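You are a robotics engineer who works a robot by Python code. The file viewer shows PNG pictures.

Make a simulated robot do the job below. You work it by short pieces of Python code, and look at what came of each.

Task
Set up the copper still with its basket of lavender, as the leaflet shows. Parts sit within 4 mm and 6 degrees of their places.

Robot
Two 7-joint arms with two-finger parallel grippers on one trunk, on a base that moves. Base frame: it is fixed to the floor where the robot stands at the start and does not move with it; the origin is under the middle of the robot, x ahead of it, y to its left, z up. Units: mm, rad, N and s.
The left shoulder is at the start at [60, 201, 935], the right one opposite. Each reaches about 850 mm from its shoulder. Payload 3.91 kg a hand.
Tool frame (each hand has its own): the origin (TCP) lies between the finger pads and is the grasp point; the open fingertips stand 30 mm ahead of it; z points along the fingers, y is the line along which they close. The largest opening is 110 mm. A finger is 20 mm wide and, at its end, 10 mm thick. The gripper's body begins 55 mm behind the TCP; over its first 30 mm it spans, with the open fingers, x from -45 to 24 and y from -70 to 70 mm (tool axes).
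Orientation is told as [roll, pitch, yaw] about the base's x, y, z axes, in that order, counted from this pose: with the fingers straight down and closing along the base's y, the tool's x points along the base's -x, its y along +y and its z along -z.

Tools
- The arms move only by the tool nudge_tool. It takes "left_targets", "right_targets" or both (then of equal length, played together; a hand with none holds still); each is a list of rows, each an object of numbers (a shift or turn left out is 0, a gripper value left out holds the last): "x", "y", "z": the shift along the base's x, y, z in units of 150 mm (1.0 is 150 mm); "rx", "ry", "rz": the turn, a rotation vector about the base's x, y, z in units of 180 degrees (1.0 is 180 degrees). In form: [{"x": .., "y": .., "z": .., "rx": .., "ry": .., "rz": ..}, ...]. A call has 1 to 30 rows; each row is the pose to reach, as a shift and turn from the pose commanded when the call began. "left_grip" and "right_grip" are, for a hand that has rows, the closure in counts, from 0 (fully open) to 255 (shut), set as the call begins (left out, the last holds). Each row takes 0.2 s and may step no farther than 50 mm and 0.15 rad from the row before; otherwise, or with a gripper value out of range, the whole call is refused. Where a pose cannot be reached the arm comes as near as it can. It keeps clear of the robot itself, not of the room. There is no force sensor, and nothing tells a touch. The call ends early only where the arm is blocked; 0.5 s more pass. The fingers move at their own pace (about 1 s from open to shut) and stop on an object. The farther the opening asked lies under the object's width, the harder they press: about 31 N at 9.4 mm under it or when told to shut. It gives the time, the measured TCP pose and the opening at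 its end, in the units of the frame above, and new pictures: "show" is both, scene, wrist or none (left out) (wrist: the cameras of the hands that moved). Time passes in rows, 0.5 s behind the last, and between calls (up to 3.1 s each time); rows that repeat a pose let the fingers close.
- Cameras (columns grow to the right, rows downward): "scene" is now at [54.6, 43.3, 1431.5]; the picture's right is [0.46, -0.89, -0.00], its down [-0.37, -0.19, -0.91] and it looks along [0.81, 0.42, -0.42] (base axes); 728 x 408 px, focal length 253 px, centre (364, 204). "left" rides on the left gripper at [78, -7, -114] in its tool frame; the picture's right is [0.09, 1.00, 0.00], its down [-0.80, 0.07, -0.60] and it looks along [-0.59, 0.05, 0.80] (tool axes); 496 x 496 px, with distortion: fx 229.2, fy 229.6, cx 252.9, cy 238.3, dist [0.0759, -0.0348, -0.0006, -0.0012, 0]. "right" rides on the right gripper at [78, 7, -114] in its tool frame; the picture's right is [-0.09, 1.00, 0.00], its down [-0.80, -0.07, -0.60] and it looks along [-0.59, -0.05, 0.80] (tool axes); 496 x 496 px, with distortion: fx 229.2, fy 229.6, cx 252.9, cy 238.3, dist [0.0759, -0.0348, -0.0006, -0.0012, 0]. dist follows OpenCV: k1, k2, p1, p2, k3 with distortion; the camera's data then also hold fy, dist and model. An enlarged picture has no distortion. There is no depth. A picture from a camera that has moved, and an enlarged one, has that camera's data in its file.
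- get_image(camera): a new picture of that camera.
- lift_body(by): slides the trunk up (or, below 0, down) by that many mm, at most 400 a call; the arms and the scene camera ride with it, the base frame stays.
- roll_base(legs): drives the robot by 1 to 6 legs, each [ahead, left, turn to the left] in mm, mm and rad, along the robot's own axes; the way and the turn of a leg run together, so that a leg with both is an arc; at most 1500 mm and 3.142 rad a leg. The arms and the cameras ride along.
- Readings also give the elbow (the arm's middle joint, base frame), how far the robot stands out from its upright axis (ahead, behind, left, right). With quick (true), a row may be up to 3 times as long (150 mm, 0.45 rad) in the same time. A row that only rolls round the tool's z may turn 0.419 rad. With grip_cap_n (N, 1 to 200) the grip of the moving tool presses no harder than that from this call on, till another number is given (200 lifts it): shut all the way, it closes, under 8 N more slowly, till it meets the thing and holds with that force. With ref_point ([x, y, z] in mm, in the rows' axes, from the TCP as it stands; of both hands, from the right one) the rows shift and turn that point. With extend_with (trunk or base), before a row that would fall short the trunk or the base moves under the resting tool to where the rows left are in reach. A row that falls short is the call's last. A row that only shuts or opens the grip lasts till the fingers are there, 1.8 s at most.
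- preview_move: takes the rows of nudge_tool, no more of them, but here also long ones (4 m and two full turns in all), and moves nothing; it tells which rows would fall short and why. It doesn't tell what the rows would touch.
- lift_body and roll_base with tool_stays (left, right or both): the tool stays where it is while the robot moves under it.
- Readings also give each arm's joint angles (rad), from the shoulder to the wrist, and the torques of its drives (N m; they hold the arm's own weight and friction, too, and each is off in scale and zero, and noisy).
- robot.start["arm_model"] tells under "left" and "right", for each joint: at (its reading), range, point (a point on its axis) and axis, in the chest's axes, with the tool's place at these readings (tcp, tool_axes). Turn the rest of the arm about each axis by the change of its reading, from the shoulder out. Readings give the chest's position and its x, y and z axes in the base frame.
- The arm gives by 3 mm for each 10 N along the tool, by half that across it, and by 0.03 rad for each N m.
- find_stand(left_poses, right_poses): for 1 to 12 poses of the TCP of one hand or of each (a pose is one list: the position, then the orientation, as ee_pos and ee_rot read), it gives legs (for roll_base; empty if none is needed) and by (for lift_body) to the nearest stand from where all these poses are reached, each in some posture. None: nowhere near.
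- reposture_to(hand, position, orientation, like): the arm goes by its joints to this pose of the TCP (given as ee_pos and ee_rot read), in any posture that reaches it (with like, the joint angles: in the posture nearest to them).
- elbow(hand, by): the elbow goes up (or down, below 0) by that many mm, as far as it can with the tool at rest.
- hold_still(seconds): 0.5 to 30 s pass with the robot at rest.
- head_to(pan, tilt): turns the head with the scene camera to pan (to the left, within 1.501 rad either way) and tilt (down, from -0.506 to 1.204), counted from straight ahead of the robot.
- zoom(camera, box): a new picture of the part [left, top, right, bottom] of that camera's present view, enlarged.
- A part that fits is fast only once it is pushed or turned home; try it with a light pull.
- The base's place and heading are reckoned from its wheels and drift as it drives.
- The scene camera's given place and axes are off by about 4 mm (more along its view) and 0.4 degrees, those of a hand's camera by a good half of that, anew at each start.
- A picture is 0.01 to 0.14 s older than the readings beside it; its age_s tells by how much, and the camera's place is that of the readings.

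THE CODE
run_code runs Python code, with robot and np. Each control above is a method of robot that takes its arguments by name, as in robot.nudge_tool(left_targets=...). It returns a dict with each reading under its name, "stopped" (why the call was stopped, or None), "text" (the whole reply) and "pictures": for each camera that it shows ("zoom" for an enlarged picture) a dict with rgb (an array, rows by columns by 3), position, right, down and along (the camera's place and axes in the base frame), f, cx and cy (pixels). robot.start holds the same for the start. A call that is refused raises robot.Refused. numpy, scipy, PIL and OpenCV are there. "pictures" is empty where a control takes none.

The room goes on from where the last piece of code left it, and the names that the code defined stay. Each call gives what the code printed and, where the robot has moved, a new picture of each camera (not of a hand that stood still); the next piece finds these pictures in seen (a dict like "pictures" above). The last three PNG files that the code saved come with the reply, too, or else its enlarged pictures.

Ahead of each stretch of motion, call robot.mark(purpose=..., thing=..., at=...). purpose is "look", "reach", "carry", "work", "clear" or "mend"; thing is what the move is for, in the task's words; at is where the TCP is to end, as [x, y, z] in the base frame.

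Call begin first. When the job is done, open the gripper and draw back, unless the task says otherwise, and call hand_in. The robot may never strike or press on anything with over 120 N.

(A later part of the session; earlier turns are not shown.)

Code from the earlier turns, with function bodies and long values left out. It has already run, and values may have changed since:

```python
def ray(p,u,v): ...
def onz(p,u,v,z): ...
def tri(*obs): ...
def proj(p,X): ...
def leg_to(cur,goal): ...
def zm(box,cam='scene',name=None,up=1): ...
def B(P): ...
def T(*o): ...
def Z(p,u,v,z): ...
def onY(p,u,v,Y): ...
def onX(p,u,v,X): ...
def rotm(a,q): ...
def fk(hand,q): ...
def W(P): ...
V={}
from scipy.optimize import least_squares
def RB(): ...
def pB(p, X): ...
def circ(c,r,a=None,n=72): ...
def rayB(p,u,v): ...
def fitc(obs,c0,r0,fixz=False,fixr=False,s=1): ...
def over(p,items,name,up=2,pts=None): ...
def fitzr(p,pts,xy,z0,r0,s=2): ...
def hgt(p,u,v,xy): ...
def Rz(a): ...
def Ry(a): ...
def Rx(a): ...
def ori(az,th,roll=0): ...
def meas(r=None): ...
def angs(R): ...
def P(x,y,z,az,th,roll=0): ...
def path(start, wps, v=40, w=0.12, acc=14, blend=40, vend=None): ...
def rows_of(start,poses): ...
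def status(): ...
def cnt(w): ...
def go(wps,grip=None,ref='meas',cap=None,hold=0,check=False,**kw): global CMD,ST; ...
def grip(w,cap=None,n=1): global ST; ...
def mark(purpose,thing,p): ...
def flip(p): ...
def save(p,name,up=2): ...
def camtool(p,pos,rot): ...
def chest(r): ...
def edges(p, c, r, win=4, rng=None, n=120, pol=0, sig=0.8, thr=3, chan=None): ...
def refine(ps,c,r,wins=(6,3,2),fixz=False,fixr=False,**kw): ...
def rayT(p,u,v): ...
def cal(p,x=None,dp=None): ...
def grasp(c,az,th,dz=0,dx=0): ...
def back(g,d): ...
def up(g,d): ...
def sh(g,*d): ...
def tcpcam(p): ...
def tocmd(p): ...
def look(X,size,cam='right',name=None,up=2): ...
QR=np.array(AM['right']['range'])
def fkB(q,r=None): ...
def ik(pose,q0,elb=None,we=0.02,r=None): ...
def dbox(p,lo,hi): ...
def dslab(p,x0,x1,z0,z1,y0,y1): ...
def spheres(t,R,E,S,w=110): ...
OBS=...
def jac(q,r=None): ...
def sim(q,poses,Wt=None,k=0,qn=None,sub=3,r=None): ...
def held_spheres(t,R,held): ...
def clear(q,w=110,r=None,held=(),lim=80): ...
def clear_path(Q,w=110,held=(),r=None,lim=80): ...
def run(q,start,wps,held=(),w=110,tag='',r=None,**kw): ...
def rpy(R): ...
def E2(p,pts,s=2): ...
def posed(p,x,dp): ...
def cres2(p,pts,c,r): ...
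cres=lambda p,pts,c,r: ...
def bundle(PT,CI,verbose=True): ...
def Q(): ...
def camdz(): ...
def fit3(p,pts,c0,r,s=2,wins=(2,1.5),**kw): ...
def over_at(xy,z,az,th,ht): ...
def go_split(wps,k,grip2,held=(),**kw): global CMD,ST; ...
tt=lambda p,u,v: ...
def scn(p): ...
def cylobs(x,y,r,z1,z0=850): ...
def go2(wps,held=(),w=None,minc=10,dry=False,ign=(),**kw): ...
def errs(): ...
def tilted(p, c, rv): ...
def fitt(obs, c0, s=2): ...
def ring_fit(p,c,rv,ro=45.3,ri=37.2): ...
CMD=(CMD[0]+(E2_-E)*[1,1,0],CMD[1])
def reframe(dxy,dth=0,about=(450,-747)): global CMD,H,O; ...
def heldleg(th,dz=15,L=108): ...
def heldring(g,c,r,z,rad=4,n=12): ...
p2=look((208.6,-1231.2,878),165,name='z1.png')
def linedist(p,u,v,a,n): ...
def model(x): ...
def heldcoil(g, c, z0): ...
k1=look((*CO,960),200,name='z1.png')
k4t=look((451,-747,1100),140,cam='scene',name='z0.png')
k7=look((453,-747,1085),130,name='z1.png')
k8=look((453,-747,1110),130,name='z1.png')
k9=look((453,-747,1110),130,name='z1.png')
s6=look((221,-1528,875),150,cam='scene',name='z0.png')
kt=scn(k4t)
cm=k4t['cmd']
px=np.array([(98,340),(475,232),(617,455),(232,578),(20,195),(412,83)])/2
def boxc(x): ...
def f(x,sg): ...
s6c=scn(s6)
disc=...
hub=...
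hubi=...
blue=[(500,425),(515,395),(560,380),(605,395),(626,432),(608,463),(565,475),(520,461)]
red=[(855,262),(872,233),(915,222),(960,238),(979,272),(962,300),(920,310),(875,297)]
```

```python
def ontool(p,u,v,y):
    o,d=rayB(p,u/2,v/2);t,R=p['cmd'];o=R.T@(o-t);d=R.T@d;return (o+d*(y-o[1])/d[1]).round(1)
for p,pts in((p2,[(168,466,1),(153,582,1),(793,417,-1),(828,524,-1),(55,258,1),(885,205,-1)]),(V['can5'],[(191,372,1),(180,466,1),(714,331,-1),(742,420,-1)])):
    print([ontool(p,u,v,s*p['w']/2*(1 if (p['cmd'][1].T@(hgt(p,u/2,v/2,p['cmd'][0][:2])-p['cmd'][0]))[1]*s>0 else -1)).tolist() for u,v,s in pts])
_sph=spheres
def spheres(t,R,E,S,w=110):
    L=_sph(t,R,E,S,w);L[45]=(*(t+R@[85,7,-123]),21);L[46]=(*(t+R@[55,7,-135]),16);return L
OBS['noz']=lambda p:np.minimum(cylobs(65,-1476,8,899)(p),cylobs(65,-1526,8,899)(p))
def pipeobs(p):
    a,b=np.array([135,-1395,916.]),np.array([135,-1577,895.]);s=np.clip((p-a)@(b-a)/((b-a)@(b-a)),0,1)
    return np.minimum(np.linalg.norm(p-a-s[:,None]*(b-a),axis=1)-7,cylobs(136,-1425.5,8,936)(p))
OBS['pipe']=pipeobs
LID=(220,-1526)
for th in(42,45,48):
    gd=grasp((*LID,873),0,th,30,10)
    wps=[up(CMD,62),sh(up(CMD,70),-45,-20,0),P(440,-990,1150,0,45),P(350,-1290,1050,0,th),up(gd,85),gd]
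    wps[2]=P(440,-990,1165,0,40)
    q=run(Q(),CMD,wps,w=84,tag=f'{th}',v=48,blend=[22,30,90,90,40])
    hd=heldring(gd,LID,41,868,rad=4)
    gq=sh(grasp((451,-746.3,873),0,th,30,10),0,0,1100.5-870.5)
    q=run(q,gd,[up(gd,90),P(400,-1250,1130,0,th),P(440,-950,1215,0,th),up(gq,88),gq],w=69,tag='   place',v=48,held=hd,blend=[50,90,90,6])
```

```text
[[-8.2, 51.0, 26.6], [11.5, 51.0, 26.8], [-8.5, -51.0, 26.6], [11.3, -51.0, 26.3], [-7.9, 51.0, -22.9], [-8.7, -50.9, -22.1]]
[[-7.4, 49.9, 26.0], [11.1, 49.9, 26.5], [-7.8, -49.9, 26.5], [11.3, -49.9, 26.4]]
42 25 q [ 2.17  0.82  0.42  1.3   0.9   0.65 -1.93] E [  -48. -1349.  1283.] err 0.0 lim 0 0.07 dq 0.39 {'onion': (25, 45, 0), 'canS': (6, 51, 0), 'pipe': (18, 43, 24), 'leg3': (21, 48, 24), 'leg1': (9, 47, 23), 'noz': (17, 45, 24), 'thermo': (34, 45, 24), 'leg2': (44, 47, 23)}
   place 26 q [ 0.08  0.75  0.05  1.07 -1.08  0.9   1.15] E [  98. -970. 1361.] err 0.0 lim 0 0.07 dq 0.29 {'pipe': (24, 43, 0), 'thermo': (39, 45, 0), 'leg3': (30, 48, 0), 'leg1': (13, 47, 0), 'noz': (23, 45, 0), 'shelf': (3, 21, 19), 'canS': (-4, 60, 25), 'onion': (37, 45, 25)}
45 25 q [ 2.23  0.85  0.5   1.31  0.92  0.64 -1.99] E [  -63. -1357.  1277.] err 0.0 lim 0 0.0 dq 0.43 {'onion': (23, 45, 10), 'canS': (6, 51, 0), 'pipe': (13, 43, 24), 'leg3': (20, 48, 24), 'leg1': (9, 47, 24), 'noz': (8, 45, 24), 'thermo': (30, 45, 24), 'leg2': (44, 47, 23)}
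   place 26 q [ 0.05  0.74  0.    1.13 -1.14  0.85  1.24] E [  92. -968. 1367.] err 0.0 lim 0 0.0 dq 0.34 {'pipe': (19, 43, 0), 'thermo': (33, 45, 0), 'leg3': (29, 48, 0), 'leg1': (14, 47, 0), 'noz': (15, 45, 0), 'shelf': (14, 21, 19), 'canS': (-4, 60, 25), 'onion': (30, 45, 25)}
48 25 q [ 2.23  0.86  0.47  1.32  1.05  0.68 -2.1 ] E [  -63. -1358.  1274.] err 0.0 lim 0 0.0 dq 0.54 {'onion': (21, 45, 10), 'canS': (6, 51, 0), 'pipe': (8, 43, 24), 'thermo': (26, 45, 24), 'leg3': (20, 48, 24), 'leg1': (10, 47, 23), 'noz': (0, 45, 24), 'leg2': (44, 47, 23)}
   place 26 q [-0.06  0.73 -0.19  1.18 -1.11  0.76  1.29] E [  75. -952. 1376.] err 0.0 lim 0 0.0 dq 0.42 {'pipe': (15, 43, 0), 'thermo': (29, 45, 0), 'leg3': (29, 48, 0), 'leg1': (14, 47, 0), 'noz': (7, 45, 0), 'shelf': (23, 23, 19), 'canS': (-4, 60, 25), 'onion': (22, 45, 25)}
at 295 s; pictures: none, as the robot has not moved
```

```python
import itertools,time
def score(q,start,wps,**kw):
    pp=path(start,wps,**kw);Qs=sim(q,pp,sub=2)
    lim=np.minimum(Qs-QR[:,0],QR[:,1]-Qs).min();dq=np.abs(np.diff(np.vstack([q,Qs]),axis=0)).max()
    return Qs[-1],lim,dq,len(pp),np.abs(Qs[:,5]).min()
th=44
gd=grasp((*LID,872.5),0,th,28,11.4);gq=sh(grasp((451,-746.3,872.5),0,th,28,11.4),0,0,1100.5-870.5)
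res=[];t0=time.time()
for a1,t1,a2,t2 in itertools.product((0,-25),(38,),(0,-30,-60),(10,25,44,60)):
    wps=[up(CMD,62),sh(up(CMD,70),-45,-20,0),P(440,-990,1160,a1,t1),P(350,-1290,1050,a2,t2),up(gd,85),gd]
    q,lim,dq,n,m6=score(Q(),CMD,wps,v=48,blend=[22,30,90,90,40]);res.append((a1,t1,a2,t2,q))
    print(a1,t1,a2,t2,q.round(2),round(lim,2),round(dq,2),n,round(m6,2))
print(time.time()-t0)
```

```text
0 38 0 10 [ 1.99  0.79  0.1   1.3   1.23  0.79 -2.09] 0.26 0.28 25 0.12
0 38 0 25 [ 2.    0.79  0.1   1.3   1.23  0.79 -2.09] 0.25 0.26 25 0.12
0 38 0 44 [ 2.23  0.85  0.51  1.3   0.87  0.62 -1.94] 0.0 0.42 25 0.12
0 38 0 60 [ 2.2   0.84  0.46  1.3  -2.21 -0.64  1.17] 0.0 0.75 25 0.05
0 38 -30 10 [ 2.06  0.8   0.21  1.3   1.15  0.75 -2.07] 0.19 0.4 25 0.12
0 38 -30 25 [ 2.17  0.83  0.4   1.3   0.99  0.67 -2.  ] 0.08 0.46 25 0.12
0 38 -30 44 [ 2.21  0.84  0.48  1.3  -2.23 -0.63  1.18] 0.0 2.1 25 0.0
0 38 -30 60 [ 1.39  1.05 -1.07  1.3  -1.16 -1.38  1.07] 0.59 0.3 25 0.07
0 38 -60 10 [ 2.18  0.83  0.42  1.3   0.97  0.66 -1.99] 0.06 0.38 30 0.12
0 38 -60 25 [ 2.22  0.85  0.5   1.3   0.88  0.63 -1.95] 0.01 0.44 29 0.12
0 38 -60 44 [ 1.63  0.86 -0.54  1.3  -1.51 -1.09  1.  ] 0.63 0.3 28 0.03
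0 38 -60 60 [ 1.33  1.21 -1.33  1.3  -0.95 -1.54  1.16] 0.41 0.28 29 0.05
-25 38 0 10 [ 1.97  0.79  0.05  1.3   1.26  0.81 -2.1 ] 0.29 0.29 26 0.12
-25 38 0 25 [ 1.98  0.79  0.08  1.3   1.24  0.8  -2.1 ] 0.27 0.33 26 0.12
-25 38 0 44 [ 2.23  0.85  0.52  1.3   0.87  0.62 -1.94] 0.0 0.63 26 0.12
-25 38 0 60 [ 1.43  1.01 -0.98  1.3  -1.23 -1.32  1.05] 0.64 0.29 26 0.12
-25 38 -30 10 [ 2.03  0.8   0.16  1.3   1.18  0.76 -2.08] 0.22 0.4 27 0.12
-25 38 -30 25 [ 2.16  0.82  0.39  1.3   1.    0.67 -2.  ] 0.08 0.46 26 0.12
-25 38 -30 44 [ 2.21  0.84  0.47  1.3  -2.23 -0.64  1.18] 0.0 1.97 26 0.01
-25 38 -30 60 [ 1.35  1.13 -1.2   1.3  -1.05 -1.46  1.11] 0.5 0.34 26 0.04
-25 38 -60 10 [ 2.15  0.82  0.38  1.3   1.01  0.68 -2.01] 0.09 0.38 30 0.12
-25 38 -60 25 [ 2.23  0.85  0.52  1.3   0.87  0.62 -1.94] 0.0 0.42 29 0.12
-25 38 -60 44 [ 1.65  0.85 -0.51  1.3  -1.53 -1.07  1.  ] 0.61 0.31 29 0.01
-25 38 -60 60 [ 1.32  1.22 -1.35  1.3  -0.93 -1.55  1.17] 0.4 0.32 29 0.02
1.0338373184204102
at 295 s; pictures: none, as the robot has not moved
```

```python
for idx in (1,15):
  q0=res[idx][4];print(res[idx][:4],q0.round(2))
  for a0,a1,a2 in((0,0,0),(5,20,10),(10,35,20),(0,-25,-10),(-10,-45,-20)):
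    wps=[P(*(gd[0]+[0,0,90]),a0,th),P(400,-1250,1130,a1,th),P(440,-950,1215,a2,th),up(gq,88),gq]
    q,lim,dq,n,m6=score(q0,gd,wps,v=48,blend=[50,90,90,6])
    print('  ',a0,a1,a2,q.round(2),round(lim,2),round(dq,2),n,round(m6,2))
```

```text
(0, 38, 0, 25) [ 2.    0.79  0.1   1.3   1.23  0.79 -2.09]
   0 0 0 [-0.09  0.76 -0.27  1.1  -0.88  0.77  1.12] 0.25 0.33 26 0.36
   5 20 10 [-0.07  0.76 -0.22  1.1  -0.92  0.79  1.13] 0.25 0.33 26 0.46
   10 35 20 [-0.1   0.76 -0.3   1.1  -0.86  0.76  1.11] 0.25 0.32 26 0.54
   0 -25 -10 [-0.38  0.91 -0.92  1.1  -0.16  0.63  0.74] 0.25 0.6 26 0.2
   -10 -45 -20 [-0.49  1.11 -1.36  1.1   0.53  0.68  0.35] 0.25 0.66 26 0.11
(-25, 38, 0, 60) [ 1.43  1.01 -0.98  1.3  -1.23 -1.32  1.05]
   0 0 0 [-0.53  1.72 -1.68  1.88 -1.12 -2.    1.9 ] 0.0 1.91 26 0.13
   5 20 10 [ 2.25  0.08  2.45  2.04 -0.42  0.17  0.64] 0.0 5.01 26 0.17
   10 35 20 [-0.43  1.95 -2.53  1.94 -1.18 -1.77  2.78] 0.0 2.25 26 0.87
   0 -25 -10 [-0.46  1.74 -2.31  1.41 -1.44 -1.25  3.  ] 0.0 1.48 26 0.48
   -10 -45 -20 [-0.28  1.78 -2.56  1.32 -1.19 -1.42  3.  ] 0.0 1.92 26 0.3
at 295 s; pictures: none, as the robot has not moved
```

```python
gd=grasp((*LID,872.5),0,th,28,11.4)
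wps=[up(CMD,66),sh(up(CMD,74),-42,-28,0),P(440,-990,1160,0,36),P(355,-1290,1055,0,20),up(gd,100),up(gd,42)]
mark('reach','lid',gd)
go2(wps,v=47,blend=[20,30,90,90,45],ign=('canS',),vend=10,dry=True)
```

```text
plan 25 q [ 1.97  0.7   0.04  1.33  1.21  0.85 -2.02] lim 0 0.28 dq 0.26 {'onion': (25, 45, 0), 'canS': (16, 51, 3), 'shelf': (30, 21, 8), 'leg1': (40, 47, 24)}
at 295 s; pictures: none, as the robot has not moved
```

```python
wps=[up(CMD,68),sh(up(CMD,82),-45,-15,0),P(440,-990,1160,0,36),P(355,-1290,1055,0,20),up(gd,100),up(gd,42)]
go2(wps,v=47,blend=[20,22,90,90,45],ign=('canS',),vend=10)
d1=look((*LID,880),120,name='z1.png');print(errs())
over(d1,[circ((*LID,870.5),41),circ((*LID,886.2),14.6),circ((220,-1499,882),7.6),circ((220,-1553,882),7.6)],'z1.png')
```

```text
plan 26 q [ 1.97  0.7   0.04  1.33  1.22  0.85 -2.03] lim 0 0.28 dq 0.26 {'onion': (25, 45, 0), 'canS': (20, 51, 3), 'shelf': (30, 21, 8), 'leg1': (40, 47, 25)}
t 301.8 tcp [  208.09 -1524.03   943.3 ] az,tilt,roll [-0.0, 44.18, 0.0] err [-0.66  1.97  0.74] w 34.4 elbow [   -4.01 -1316.05  1313.8 ] q [1.967, 0.688, 0.037, 1.353, 1.232, 0.846, -2.04] chest z 1135.7 stopped None
[-0.44  2.15  1.49]
at 302 s; pictures: scene, right, z1.png
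```

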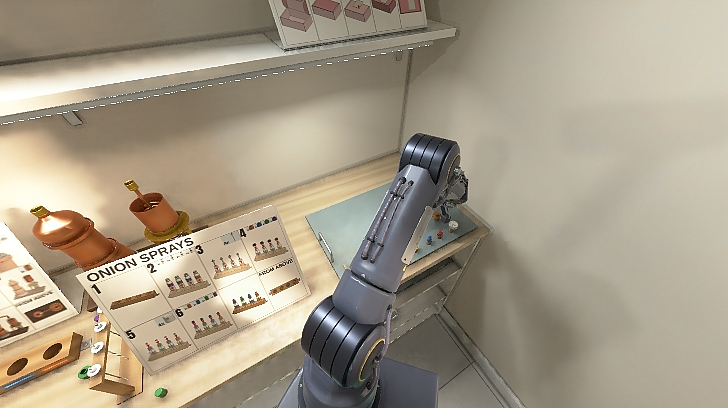

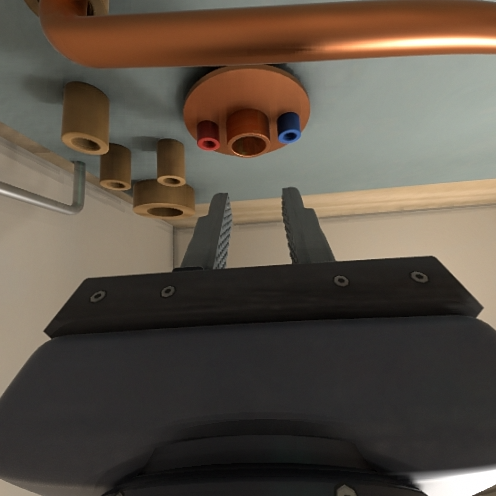

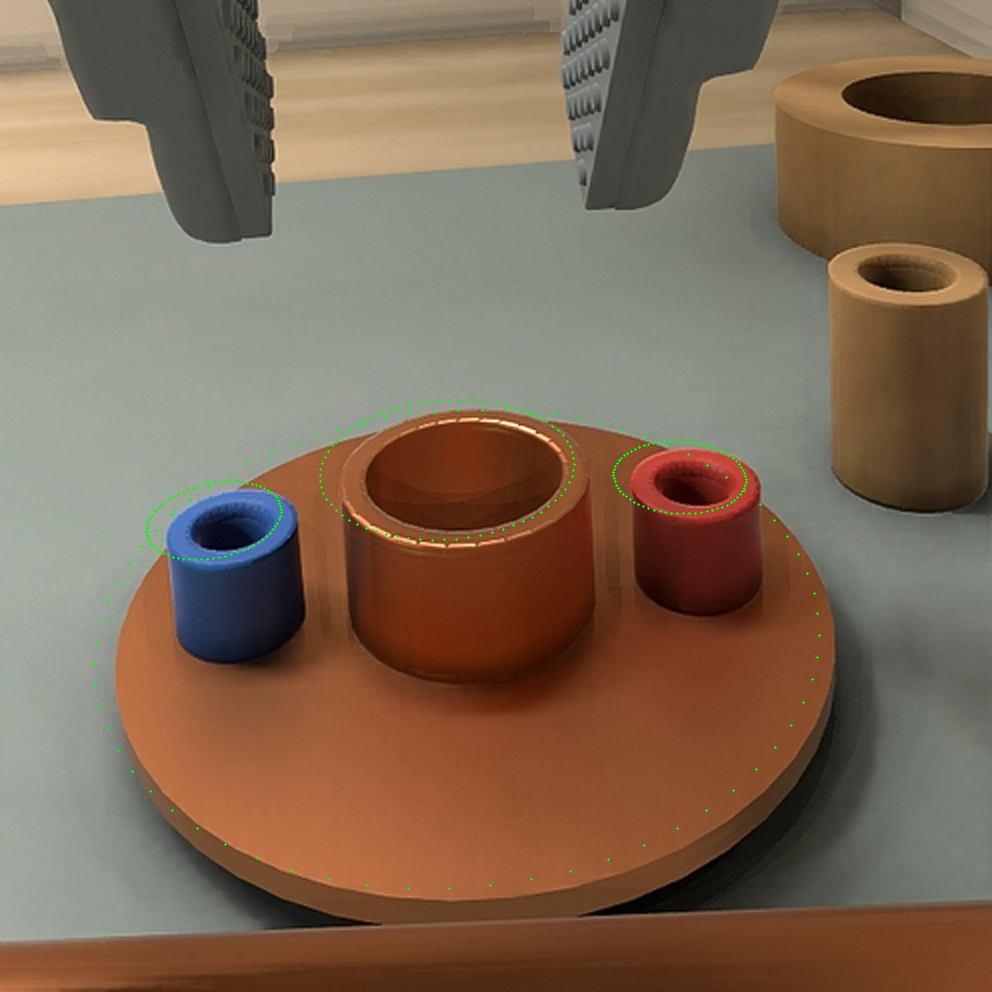

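```python
disc=[(116,675),(130,610),(165,553),(245,485),(310,452),(360,437),(580,423),(650,445),(765,510),(815,575),(835,650),(810,735),(750,805),(650,865),(550,893),(450,900),(350,891),(250,855),(170,797),(128,735)]
c,r,e=fitc([E2(d1,disc)],np.array([220,-1528,869.3]),41,fixz=True);print(c,r,e,fit3(d1,disc,(220,-1528,869),41,wins=None))
hub=[(340,490),(355,452),(400,422),(465,408),(530,416),(575,442),(591,475),(570,515),(520,540),(455,549),(395,540),(355,520)]
hubi=[(366,483),(380,453),(420,432),(468,425),(520,433),(553,453),(563,477),(545,507),(505,524),(460,530),(410,523),(378,505)]
print('hub',fitzr(d1,hub,c[:2],885,14.6)[0],fitzr(d1,hubi,c[:2],885,11.7)[0])
blue=[(167,540),(182,510),(215,493),(250,488),(283,497),(298,517),(282,547),(245,566),(205,571),(177,560)]
red=[(631,478),(645,458),(685,448),(725,452),(752,467),(761,490),(745,511),(705,519),(665,513),(640,498)]
print(fitc([E2(d1,blue)],c+[0,27,11.6],7.6,fixz=True),fitc([E2(d1,red)],c+[0,-27,11.6],7.6,fixz=True))
print('edge thickness',fitzr(d1,[(200,845),(300,900),(380,920),(650,888),(750,830),(810,758)],c[:2],866,41)[0])
V['lid1']=d1
pw=look((150,-1528,900),200,name='z0.png');V['pipeA']=pw
s7=look((80,-1528,910),220,cam='scene',name='z2.png')
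```

```text
[  219.23 -1527.94   869.3 ] 40.509815129301906 0.15184210689505123 (array([  220.94, -1528.02,   868.09]), 0.15)
hub [885.23  14.41] [885.11  11.13]
(array([  219.65, -1501.04,   880.9 ]), np.float64(7.640472172436945), 0.13576820272518508) (array([  220.19, -1555.04,   880.9 ]), np.float64(7.515052068873701), 0.05077345686655345)
edge thickness [866.85  40.55]
at 302 s; pictures: z0.png, z2.png
```

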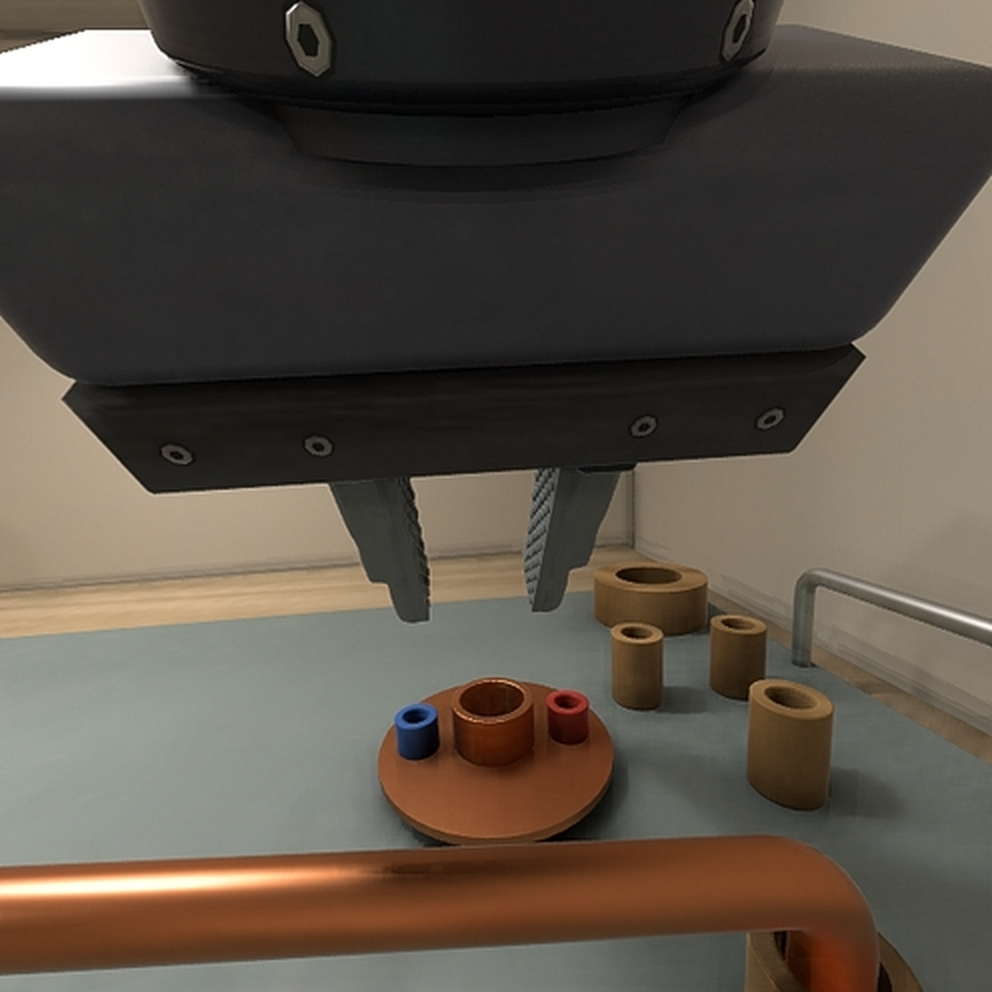

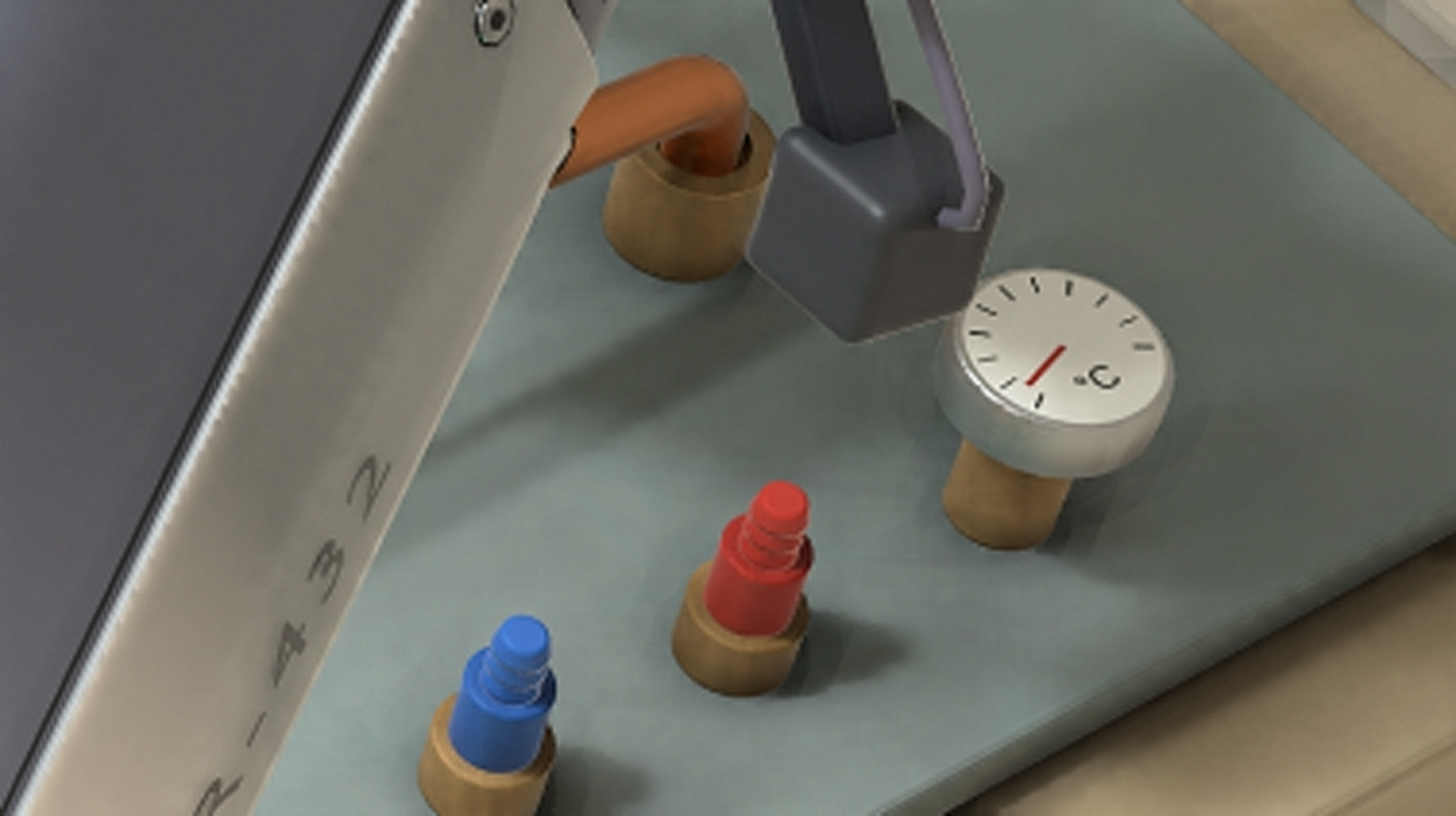

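```python
gd=grasp((219.9,-1527.8,871.8),0.3,44,26.5,11.4)
mark('reach','lid',gd)
go2([gd],v=14,acc=6,vend=5,grip=81,minc=5)
d2=look((219.9,-1527.8,880),120,name='z1.png');print(errs())
over(d2,[circ((219.9,-1527.8,869),41),circ((219.9,-1527.8,884.8),14.5),circ((219.9,-1500.8,880.6),7.6),circ((219.9,-1554.8,880.6),7.6)],'z1.png')
```

```text
plan 6 q [ 1.96  0.8   0.05  1.3   1.26  0.81 -2.11] lim 0 0.29 dq 0.03 {'leg3': (20, 48, 5), 'leg1': (6, 47, 4), 'pipe': (14, 43, 5), 'noz': (8, 45, 5), 'thermo': (27, 45, 5)}
t 303.2 tcp [  208.5 -1526.6   899.8] az,tilt,roll [0.04, 44.29, 0.04] err [-1.19  1.25  1.02] w 80.6 elbow [    0.12 -1329.48  1282.7 ] q [1.969, 0.791, 0.058, 1.311, 1.269, 0.81, -2.112] chest z 1135.7 stopped None
[-1.1   0.99  1.78]
at 303 s; pictures: scene, right, z1.png
```

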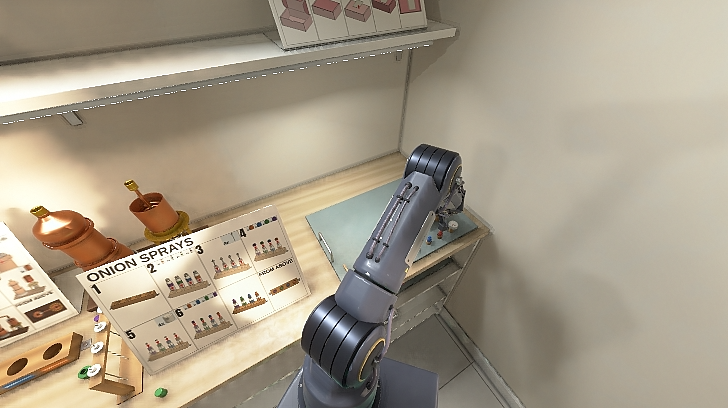

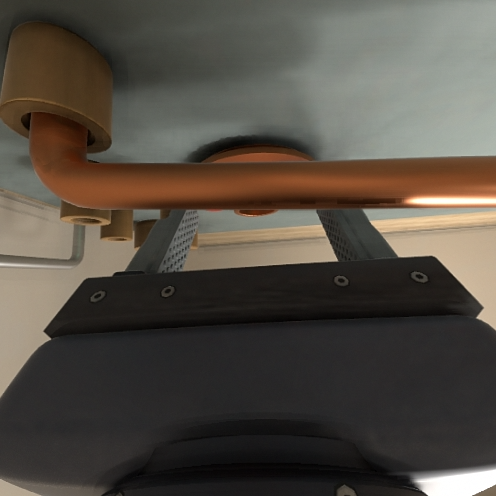

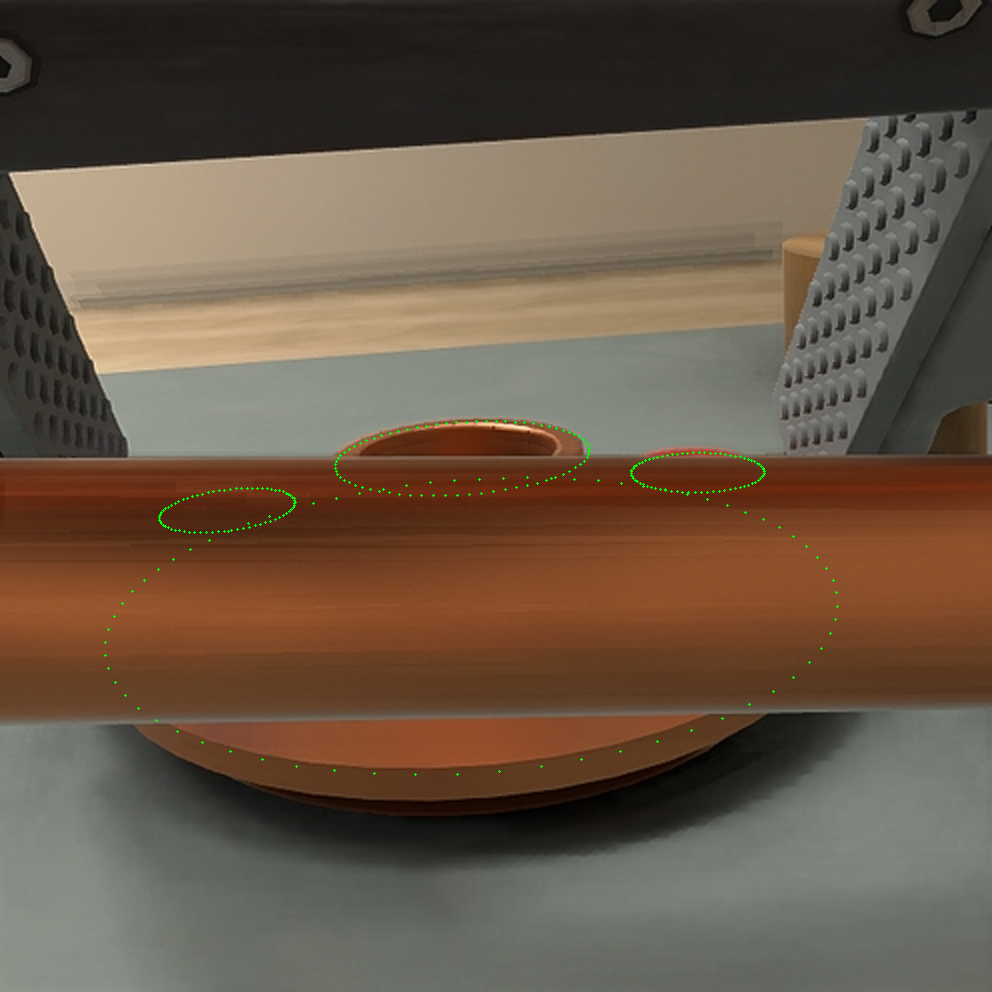

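```python
lip=[(235,783),(300,804),(370,814),(440,816),(520,809),(600,791),(670,765),(712,746)]
print('lip',fitzr(d2,lip,(220.3,-1527.2),862,36))
grip(50,cap=20)
d3=look((219.9,-1527.8,880),120,name='z1.png');print(errs())
```

```text
lip (array([861.65,  35.52]), np.float64(0.31173819757635324))
t 304.7 tcp [  208.85 -1526.69   900.2 ] az,tilt,roll [0.04, 43.95, 0.17] err [-0.84  1.16  1.42] w 67.7 elbow [   -0.26 -1333.28  1282.1 ] q [1.965, 0.791, 0.054, 1.307, 1.264, 0.812, -2.103] chest z 1135.7 stopped None
[-0.76  0.79  1.6 ]
at 305 s; pictures: scene, right, z1.png
```

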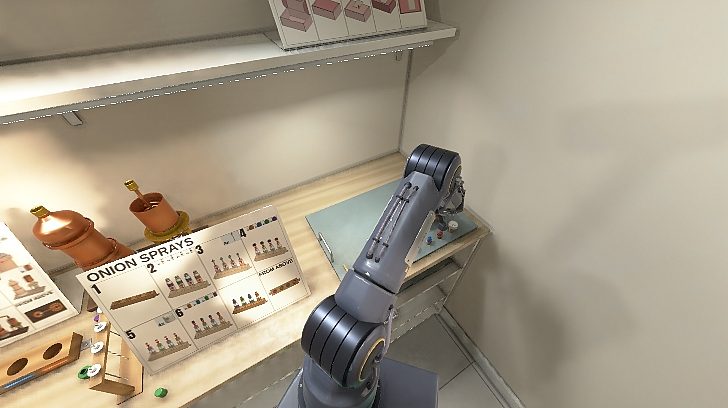

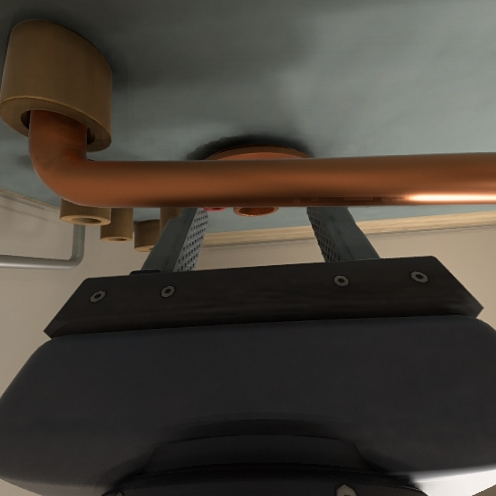

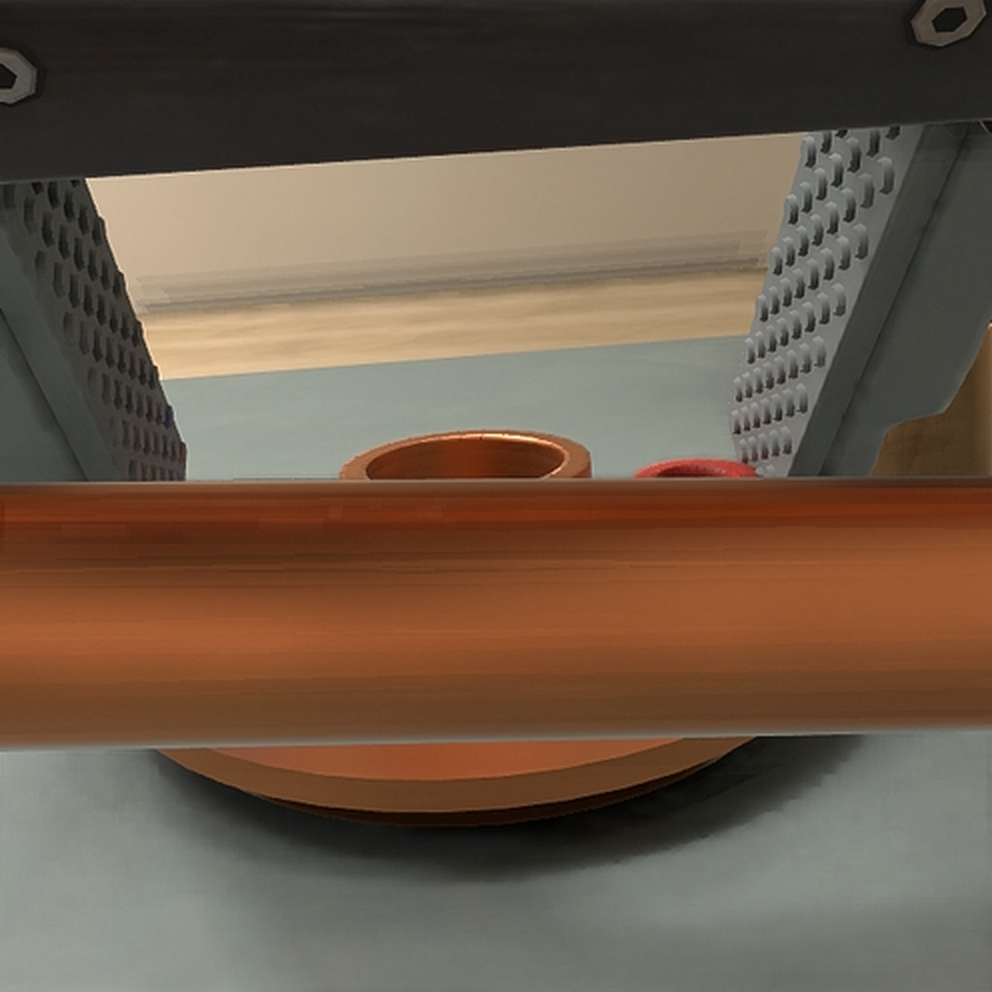

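```python
cL=np.array([220.2,-1527.8,869.3]);HT=CMD[1].T@(cL-CMD[0]);print(HT)
hd=heldring(CMD,cL,41,866,rad=4.5)+[(*(CMD[1].T@(cL+[0,0,-3.6]-CMD[0])),4)]
hv=over_at((452.3,-748),1186,0.3,44,HT)
wps=[P(*(CMD[0]+[0,0,95]),5,44),P(400,-1250,1130,20,44),P(436,-950,1219,8,44),sh(hv,0,-45,3),hv]
mark('carry','lid',over_at((451,-746.5),1100.5,0.3,44,HT))
go2(wps,v=44,held=hd,blend=[50,90,90,20],ign=('noz','leg1','pipe'),vend=6,dry=True)
```

```text
[12.92 -0.   28.51]
plan 28 q [-0.09  0.72 -0.19  0.91 -0.82  0.97  0.93] lim 0 0.29 dq 0.32 {'thermo': (30, 45, 0), 'leg3': (28, 48, 0), 'shelf': (8, 21, 22), 'canS': (4, 67, 27)}
at 305 s; pictures: none, as the robot has not moved
```

```python
hv=over_at((452.3,-748),1185,0.3,46.5,HT)
wps=[P(*(CMD[0]+[0,0,95]),5,44),P(400,-1250,1130,20,45),P(430,-950,1214,8,47),sh(hv,0,-62,1.5),hv]
go2(wps,v=44,held=hd,blend=[50,90,90,15],ign=('noz','leg1','pipe'),vend=6,dry=True)
go2(wps,v=44,held=hd,blend=[50,90,90,15],ign=('noz','leg1','pipe','canS'),vend=6,minc=3)
d4=look((452.3,-748,1178),115,name='z1.png');print(errs())
d4s=look((451,-747,1170),190,cam='scene',name='z0.png')
```

```text
plan 28 q [-0.11  0.7  -0.22  0.97 -0.87  0.92  0.99] lim 0 0.29 dq 0.37 {'thermo': (30, 45, 0), 'leg3': (28, 48, 0), 'shelf': (19, 23, 22), 'canS': (3, 67, 26)}
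plan 28 q [-0.11  0.7  -0.22  0.97 -0.87  0.92  0.99] lim 0 0.29 dq 0.37 {'thermo': (30, 45, 0), 'leg3': (28, 48, 0), 'shelf': (19, 23, 22), 'canS': (4, 58, 23)}
t 311.3 tcp [ 438.96 -746.64 1215.6 ] az,tilt,roll [0.27, 46.7, 0.2] err [-1.55  1.42  1.6 ] w 67.7 elbow [  64.21 -962.28 1390.  ] q [-0.091, 0.679, -0.166, 0.988, -0.918, 0.93, 1.021] chest z 1135.9 stopped None
[-1.47  1.22  2.07]
at 311 s; pictures: scene, right, z1.png, z0.png
```

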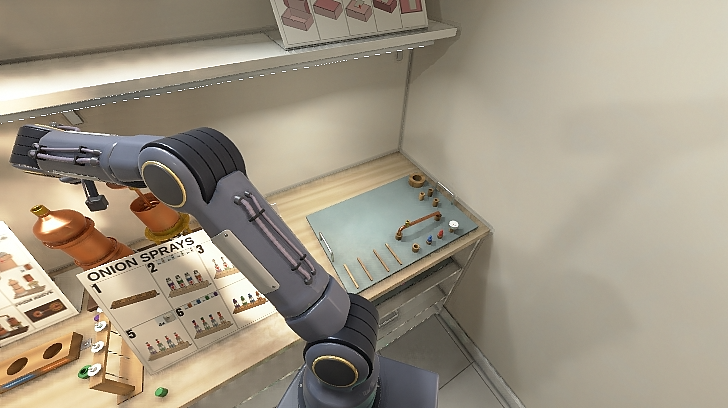

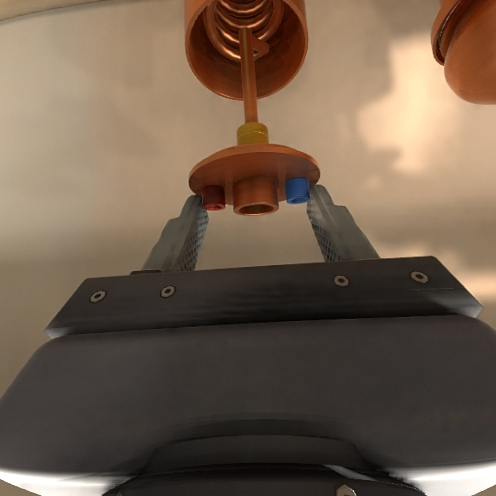

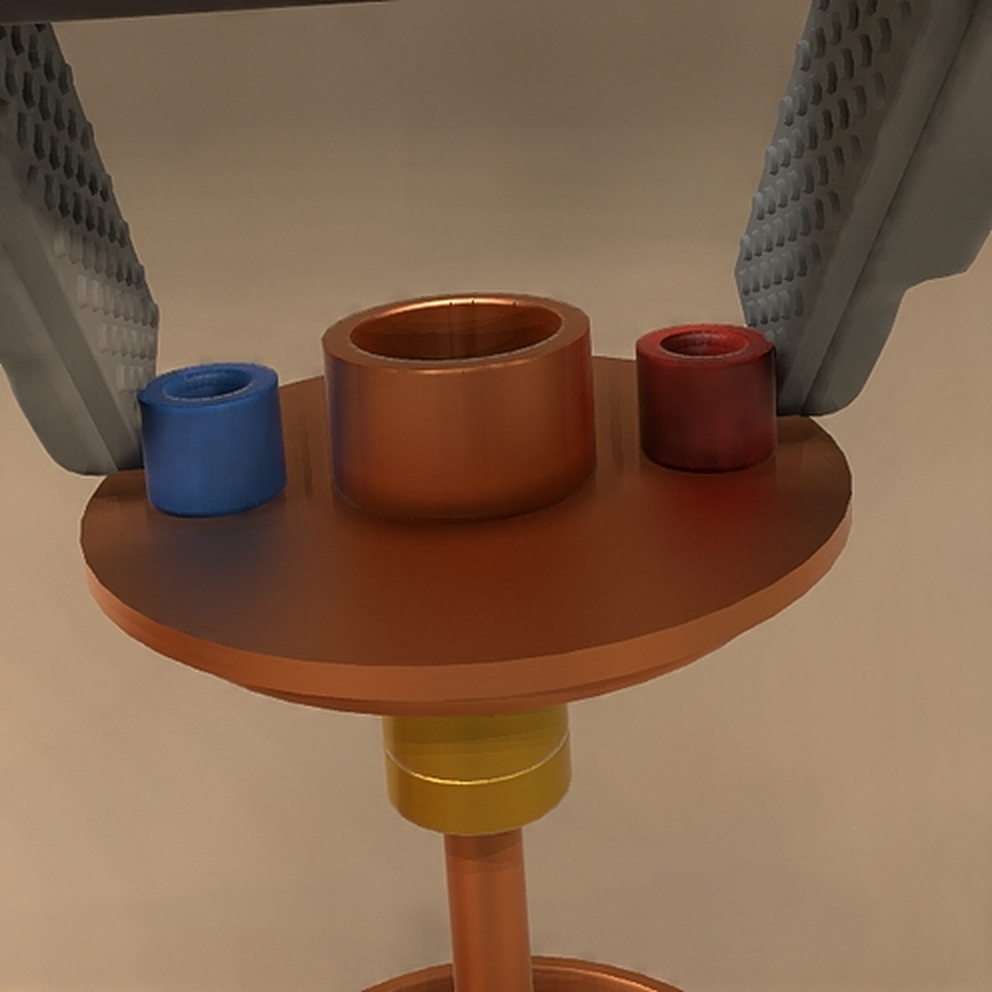

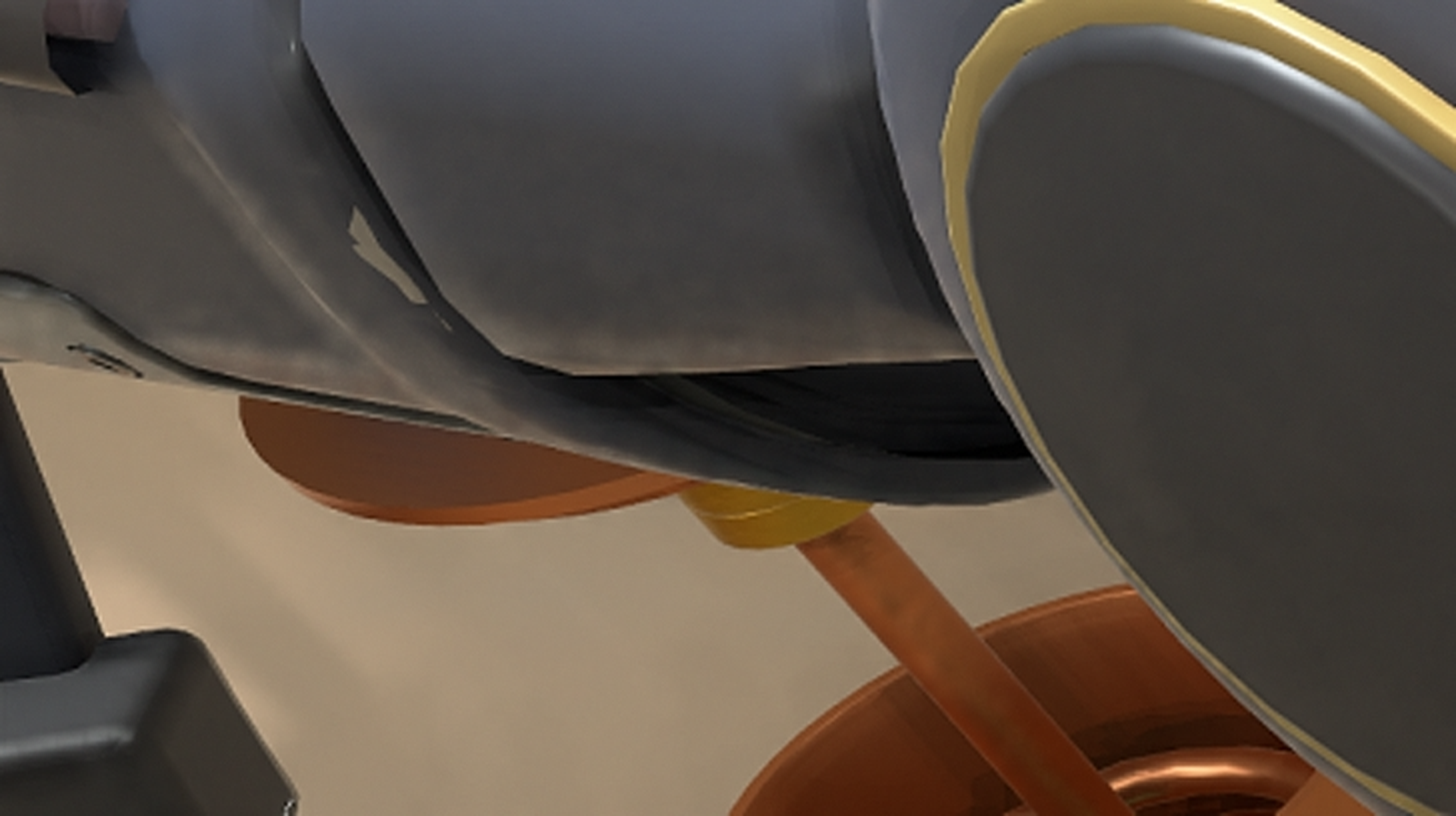

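```python
d4b=look((452.3,-748,1115),130,name='z1.png')
d4c=look((452.3,-748,1172),60,name='z0.png')
```

```text
at 311 s; pictures: z1.png, z0.png
```

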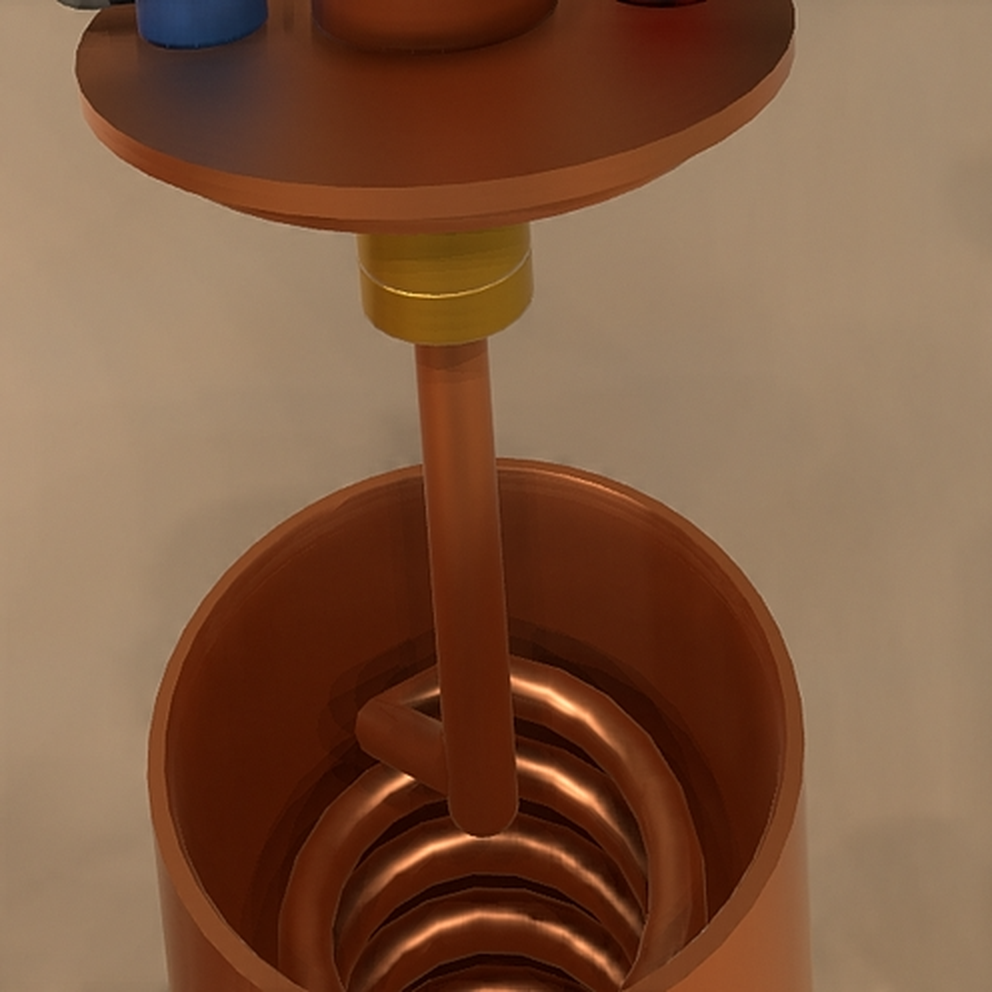

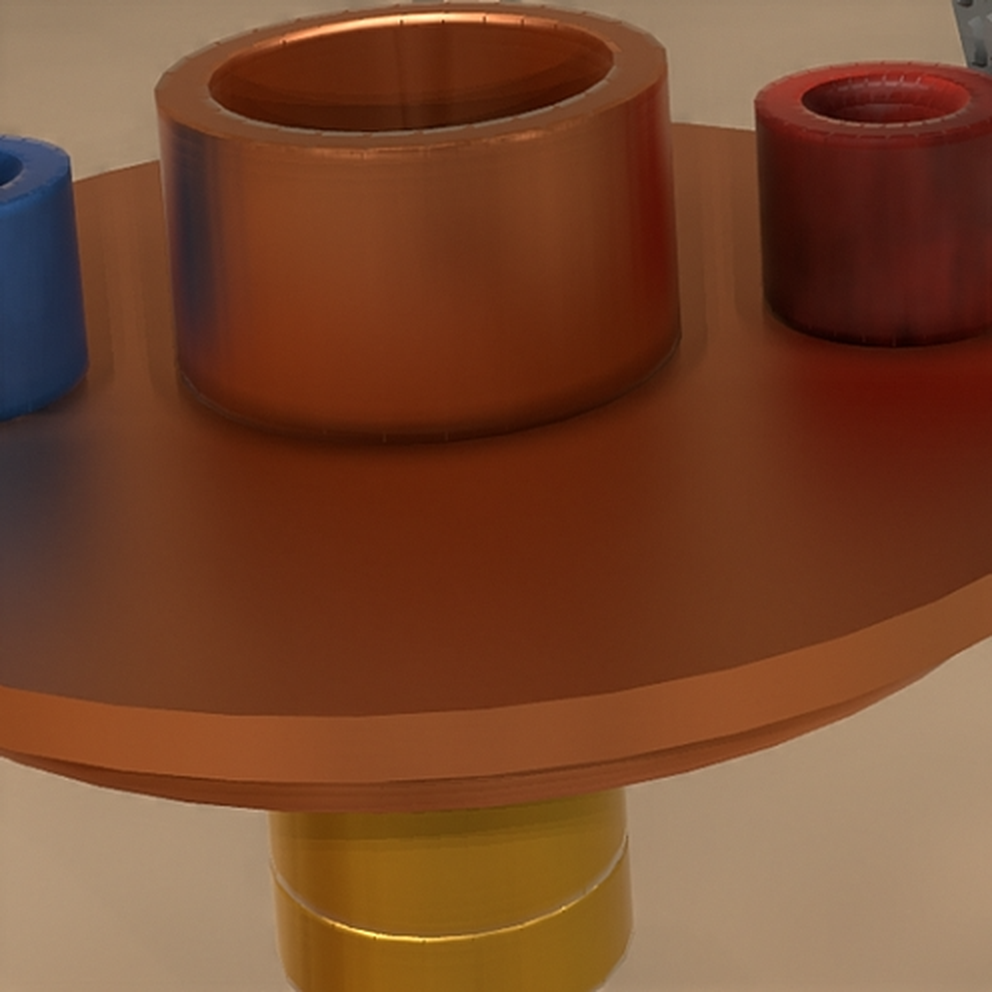

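```python
xy1=(340.9,-1638.0)
zb=hgt(k1,452.5/2,113/2,xy1)[2];zt=fitzr(k1,[(457,472),(466,478),(480,480),(495,477),(502,470)],xy1,968,4.5)[0]
print('socket bottom',zb,'tube bottom',zt,'socket top',hgt(k1,447/2,13/2,xy1)[2],'socket dia',np.linalg.norm(hgt(k1,396/2,65/2,xy1)-hgt(k1,502/2,60/2,xy1)))
rim=[(148,765),(160,690),(195,610),(260,530),(340,482),(420,462),(520,458),(600,475),(680,520),(750,595),(790,670),(805,745),(790,830),(750,905),(690,965),(160,850),(200,925),(245,968)]
cr,e=fit3(d4b,rim,(452,-748,1096),40,wins=None);print('rim',cr,e)
sb=[(364,305),(385,332),(420,344),(450,346),(490,339),(520,322),(533,295)];tb=[(449,812),(462,830),(483,837),(505,830),(518,810)]
sep=zb-zt[0]
def f(x): return np.r_[cres(d4b,np.array(sb)/2,np.array([x[0],x[1],x[2]]),x[3]),cres(d4b,np.array(tb)/2,np.array([x[0],x[1],x[2]-sep]),4.5)]
R_=least_squares(f,[452,-748,1149,10.3]);print('coil axis',R_.x,np.abs(R_.fun).max())
for z in (1147.6,1148.6,1149.6):print(fitc([E2(d4b,sb)],np.array([452,-748,z]),10.3,fixz=True))
disc=[(80,535),(88,502),(105,478),(280,387),(320,377),(595,357),(635,360),(815,420),(842,452),(852,490),(835,535),(780,585),(700,625),(600,653),(480,667),(360,667),(260,654),(170,625),(110,585)]
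hub=[(321,343),(335,320),(385,300),(460,292),(530,295),(575,308),(591,327),(570,345),(520,361),(450,370),(380,369),(338,358)]
hubi=[(349,338),(365,318),(410,305),(460,301),(520,304),(555,313),(565,326),(545,342),(500,355),(450,360),(395,359),(362,351)]
c,n2,e,rv=fitt([(d4,disc,40.7,0),(d4,hub,14.5,15.9),(d4,hubi,11.3,15.8)],np.array([452.3,-748,1185]));print('lid',c,np.degrees(rv),e,'pred',CMD[0]+CMD[1]@HT)
```

```text
socket bottom 1037.350280120918 tube bottom [967.99   4.39] socket top 1057.2829470995568 socket dia 20.978353266358383
rim [ 453.26 -746.5  1095.72] 0.38
coil axis [ 453.53 -747.05 1147.31   10.3 ] 0.1996941297578926
(array([ 453.07, -747.13, 1147.6 ]), np.float64(10.268481288524313), 0.09029639763507483)
(array([ 451.42, -747.09, 1148.6 ]), np.float64(10.151362732850647), 0.08926580258279225)
(array([ 449.78, -747.06, 1149.6 ]), np.float64(10.034244380436784), 0.08823525395965809)
lid [ 451.94 -747.86 1184.55] [ 0.21 -2.53] 0.18 pred [ 452.3 -748.  1185. ]
at 311 s; pictures: none, as the robot has not moved
```

```python
r7=[(126,468),(140,443),(200,415),(300,385),(400,369),(560,362),(660,367),(750,383),(788,400),(794,415),(760,445),(680,474),(560,500),(440,513),(320,515),(220,508),(150,490)]
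r8=[(137,650),(150,635),(220,610),(330,587),(600,565),(700,566),(770,573),(805,586),(810,597),(780,618),(700,641),(600,659),(480,674),(360,680),(250,679),(170,669)]
for p,pts in((k7,r7),(k8,r8)):
    c_,e=fit3(p,pts,(453,-747,1096),40,wins=None);ax=p['cmd'][0]+p['cmd'][1]@np.array([91.92,0.29,75.79]);print(c_,e,'coil disc',ax,'rel',ax-c_)
print('tube bottom in k7',hgt(k7,461/2,488/2,(452.6,-747.15)))
for p,u1,u2,v in((k8,444,518,655),(k9,442,516,655)):
    a=hgt(p,u1/2,v/2,(452.6,-747.15));b=hgt(p,u2/2,v/2,(452.6,-747.15));print((a+b)/2,np.linalg.norm(a-b))
```

```text
[ 452.65 -747.61 1096.88] 0.2 coil disc [ 452.6  -747.15 1011.  ] rel [ -0.05   0.46 -85.88]
[ 451.78 -747.04 1094.69] 0.1 coil disc [ 452.6  -747.15 1000.  ] rel [  0.82  -0.1  -94.69]
tube bottom in k7 [ 452.59 -747.12 1088.43]
[ 452.45 -747.13 1088.86] 9.120424823827468
[ 452.4  -746.96 1090.14] 9.134260720882061
at 311 s; pictures: none, as the robot has not moved
```

```python
HT=CMD[1].T@(np.array([452.1,-747.9,1184.7])-CMD[0])
g=over_at((452.9,-746.9),1173,0.3,44,HT)
go2([g],v=6,acc=4,vend=3,ign=('canS',))
d5=look((453,-747,1130),140,name='z1.png');print(errs())
```

```text
plan 4 q [-0.06  0.71 -0.14  0.96 -0.88  0.95  0.98] lim 3 0.92 dq 0.02 {'shelf': (16, 21, 3)}
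t 312.6 tcp [ 442.47 -747.14 1202.4 ] az,tilt,roll [0.23, 44.46, 0.12] err [-0.13 -0.09 -0.37] w 67.7 elbow [  69.55 -960.62 1383.4 ] q [-0.066, 0.702, -0.148, 0.962, -0.883, 0.948, 0.988] chest z 1135.9 stopped None
[-0.66  0.61  1.58]
at 313 s; pictures: scene, right, z1.png
```

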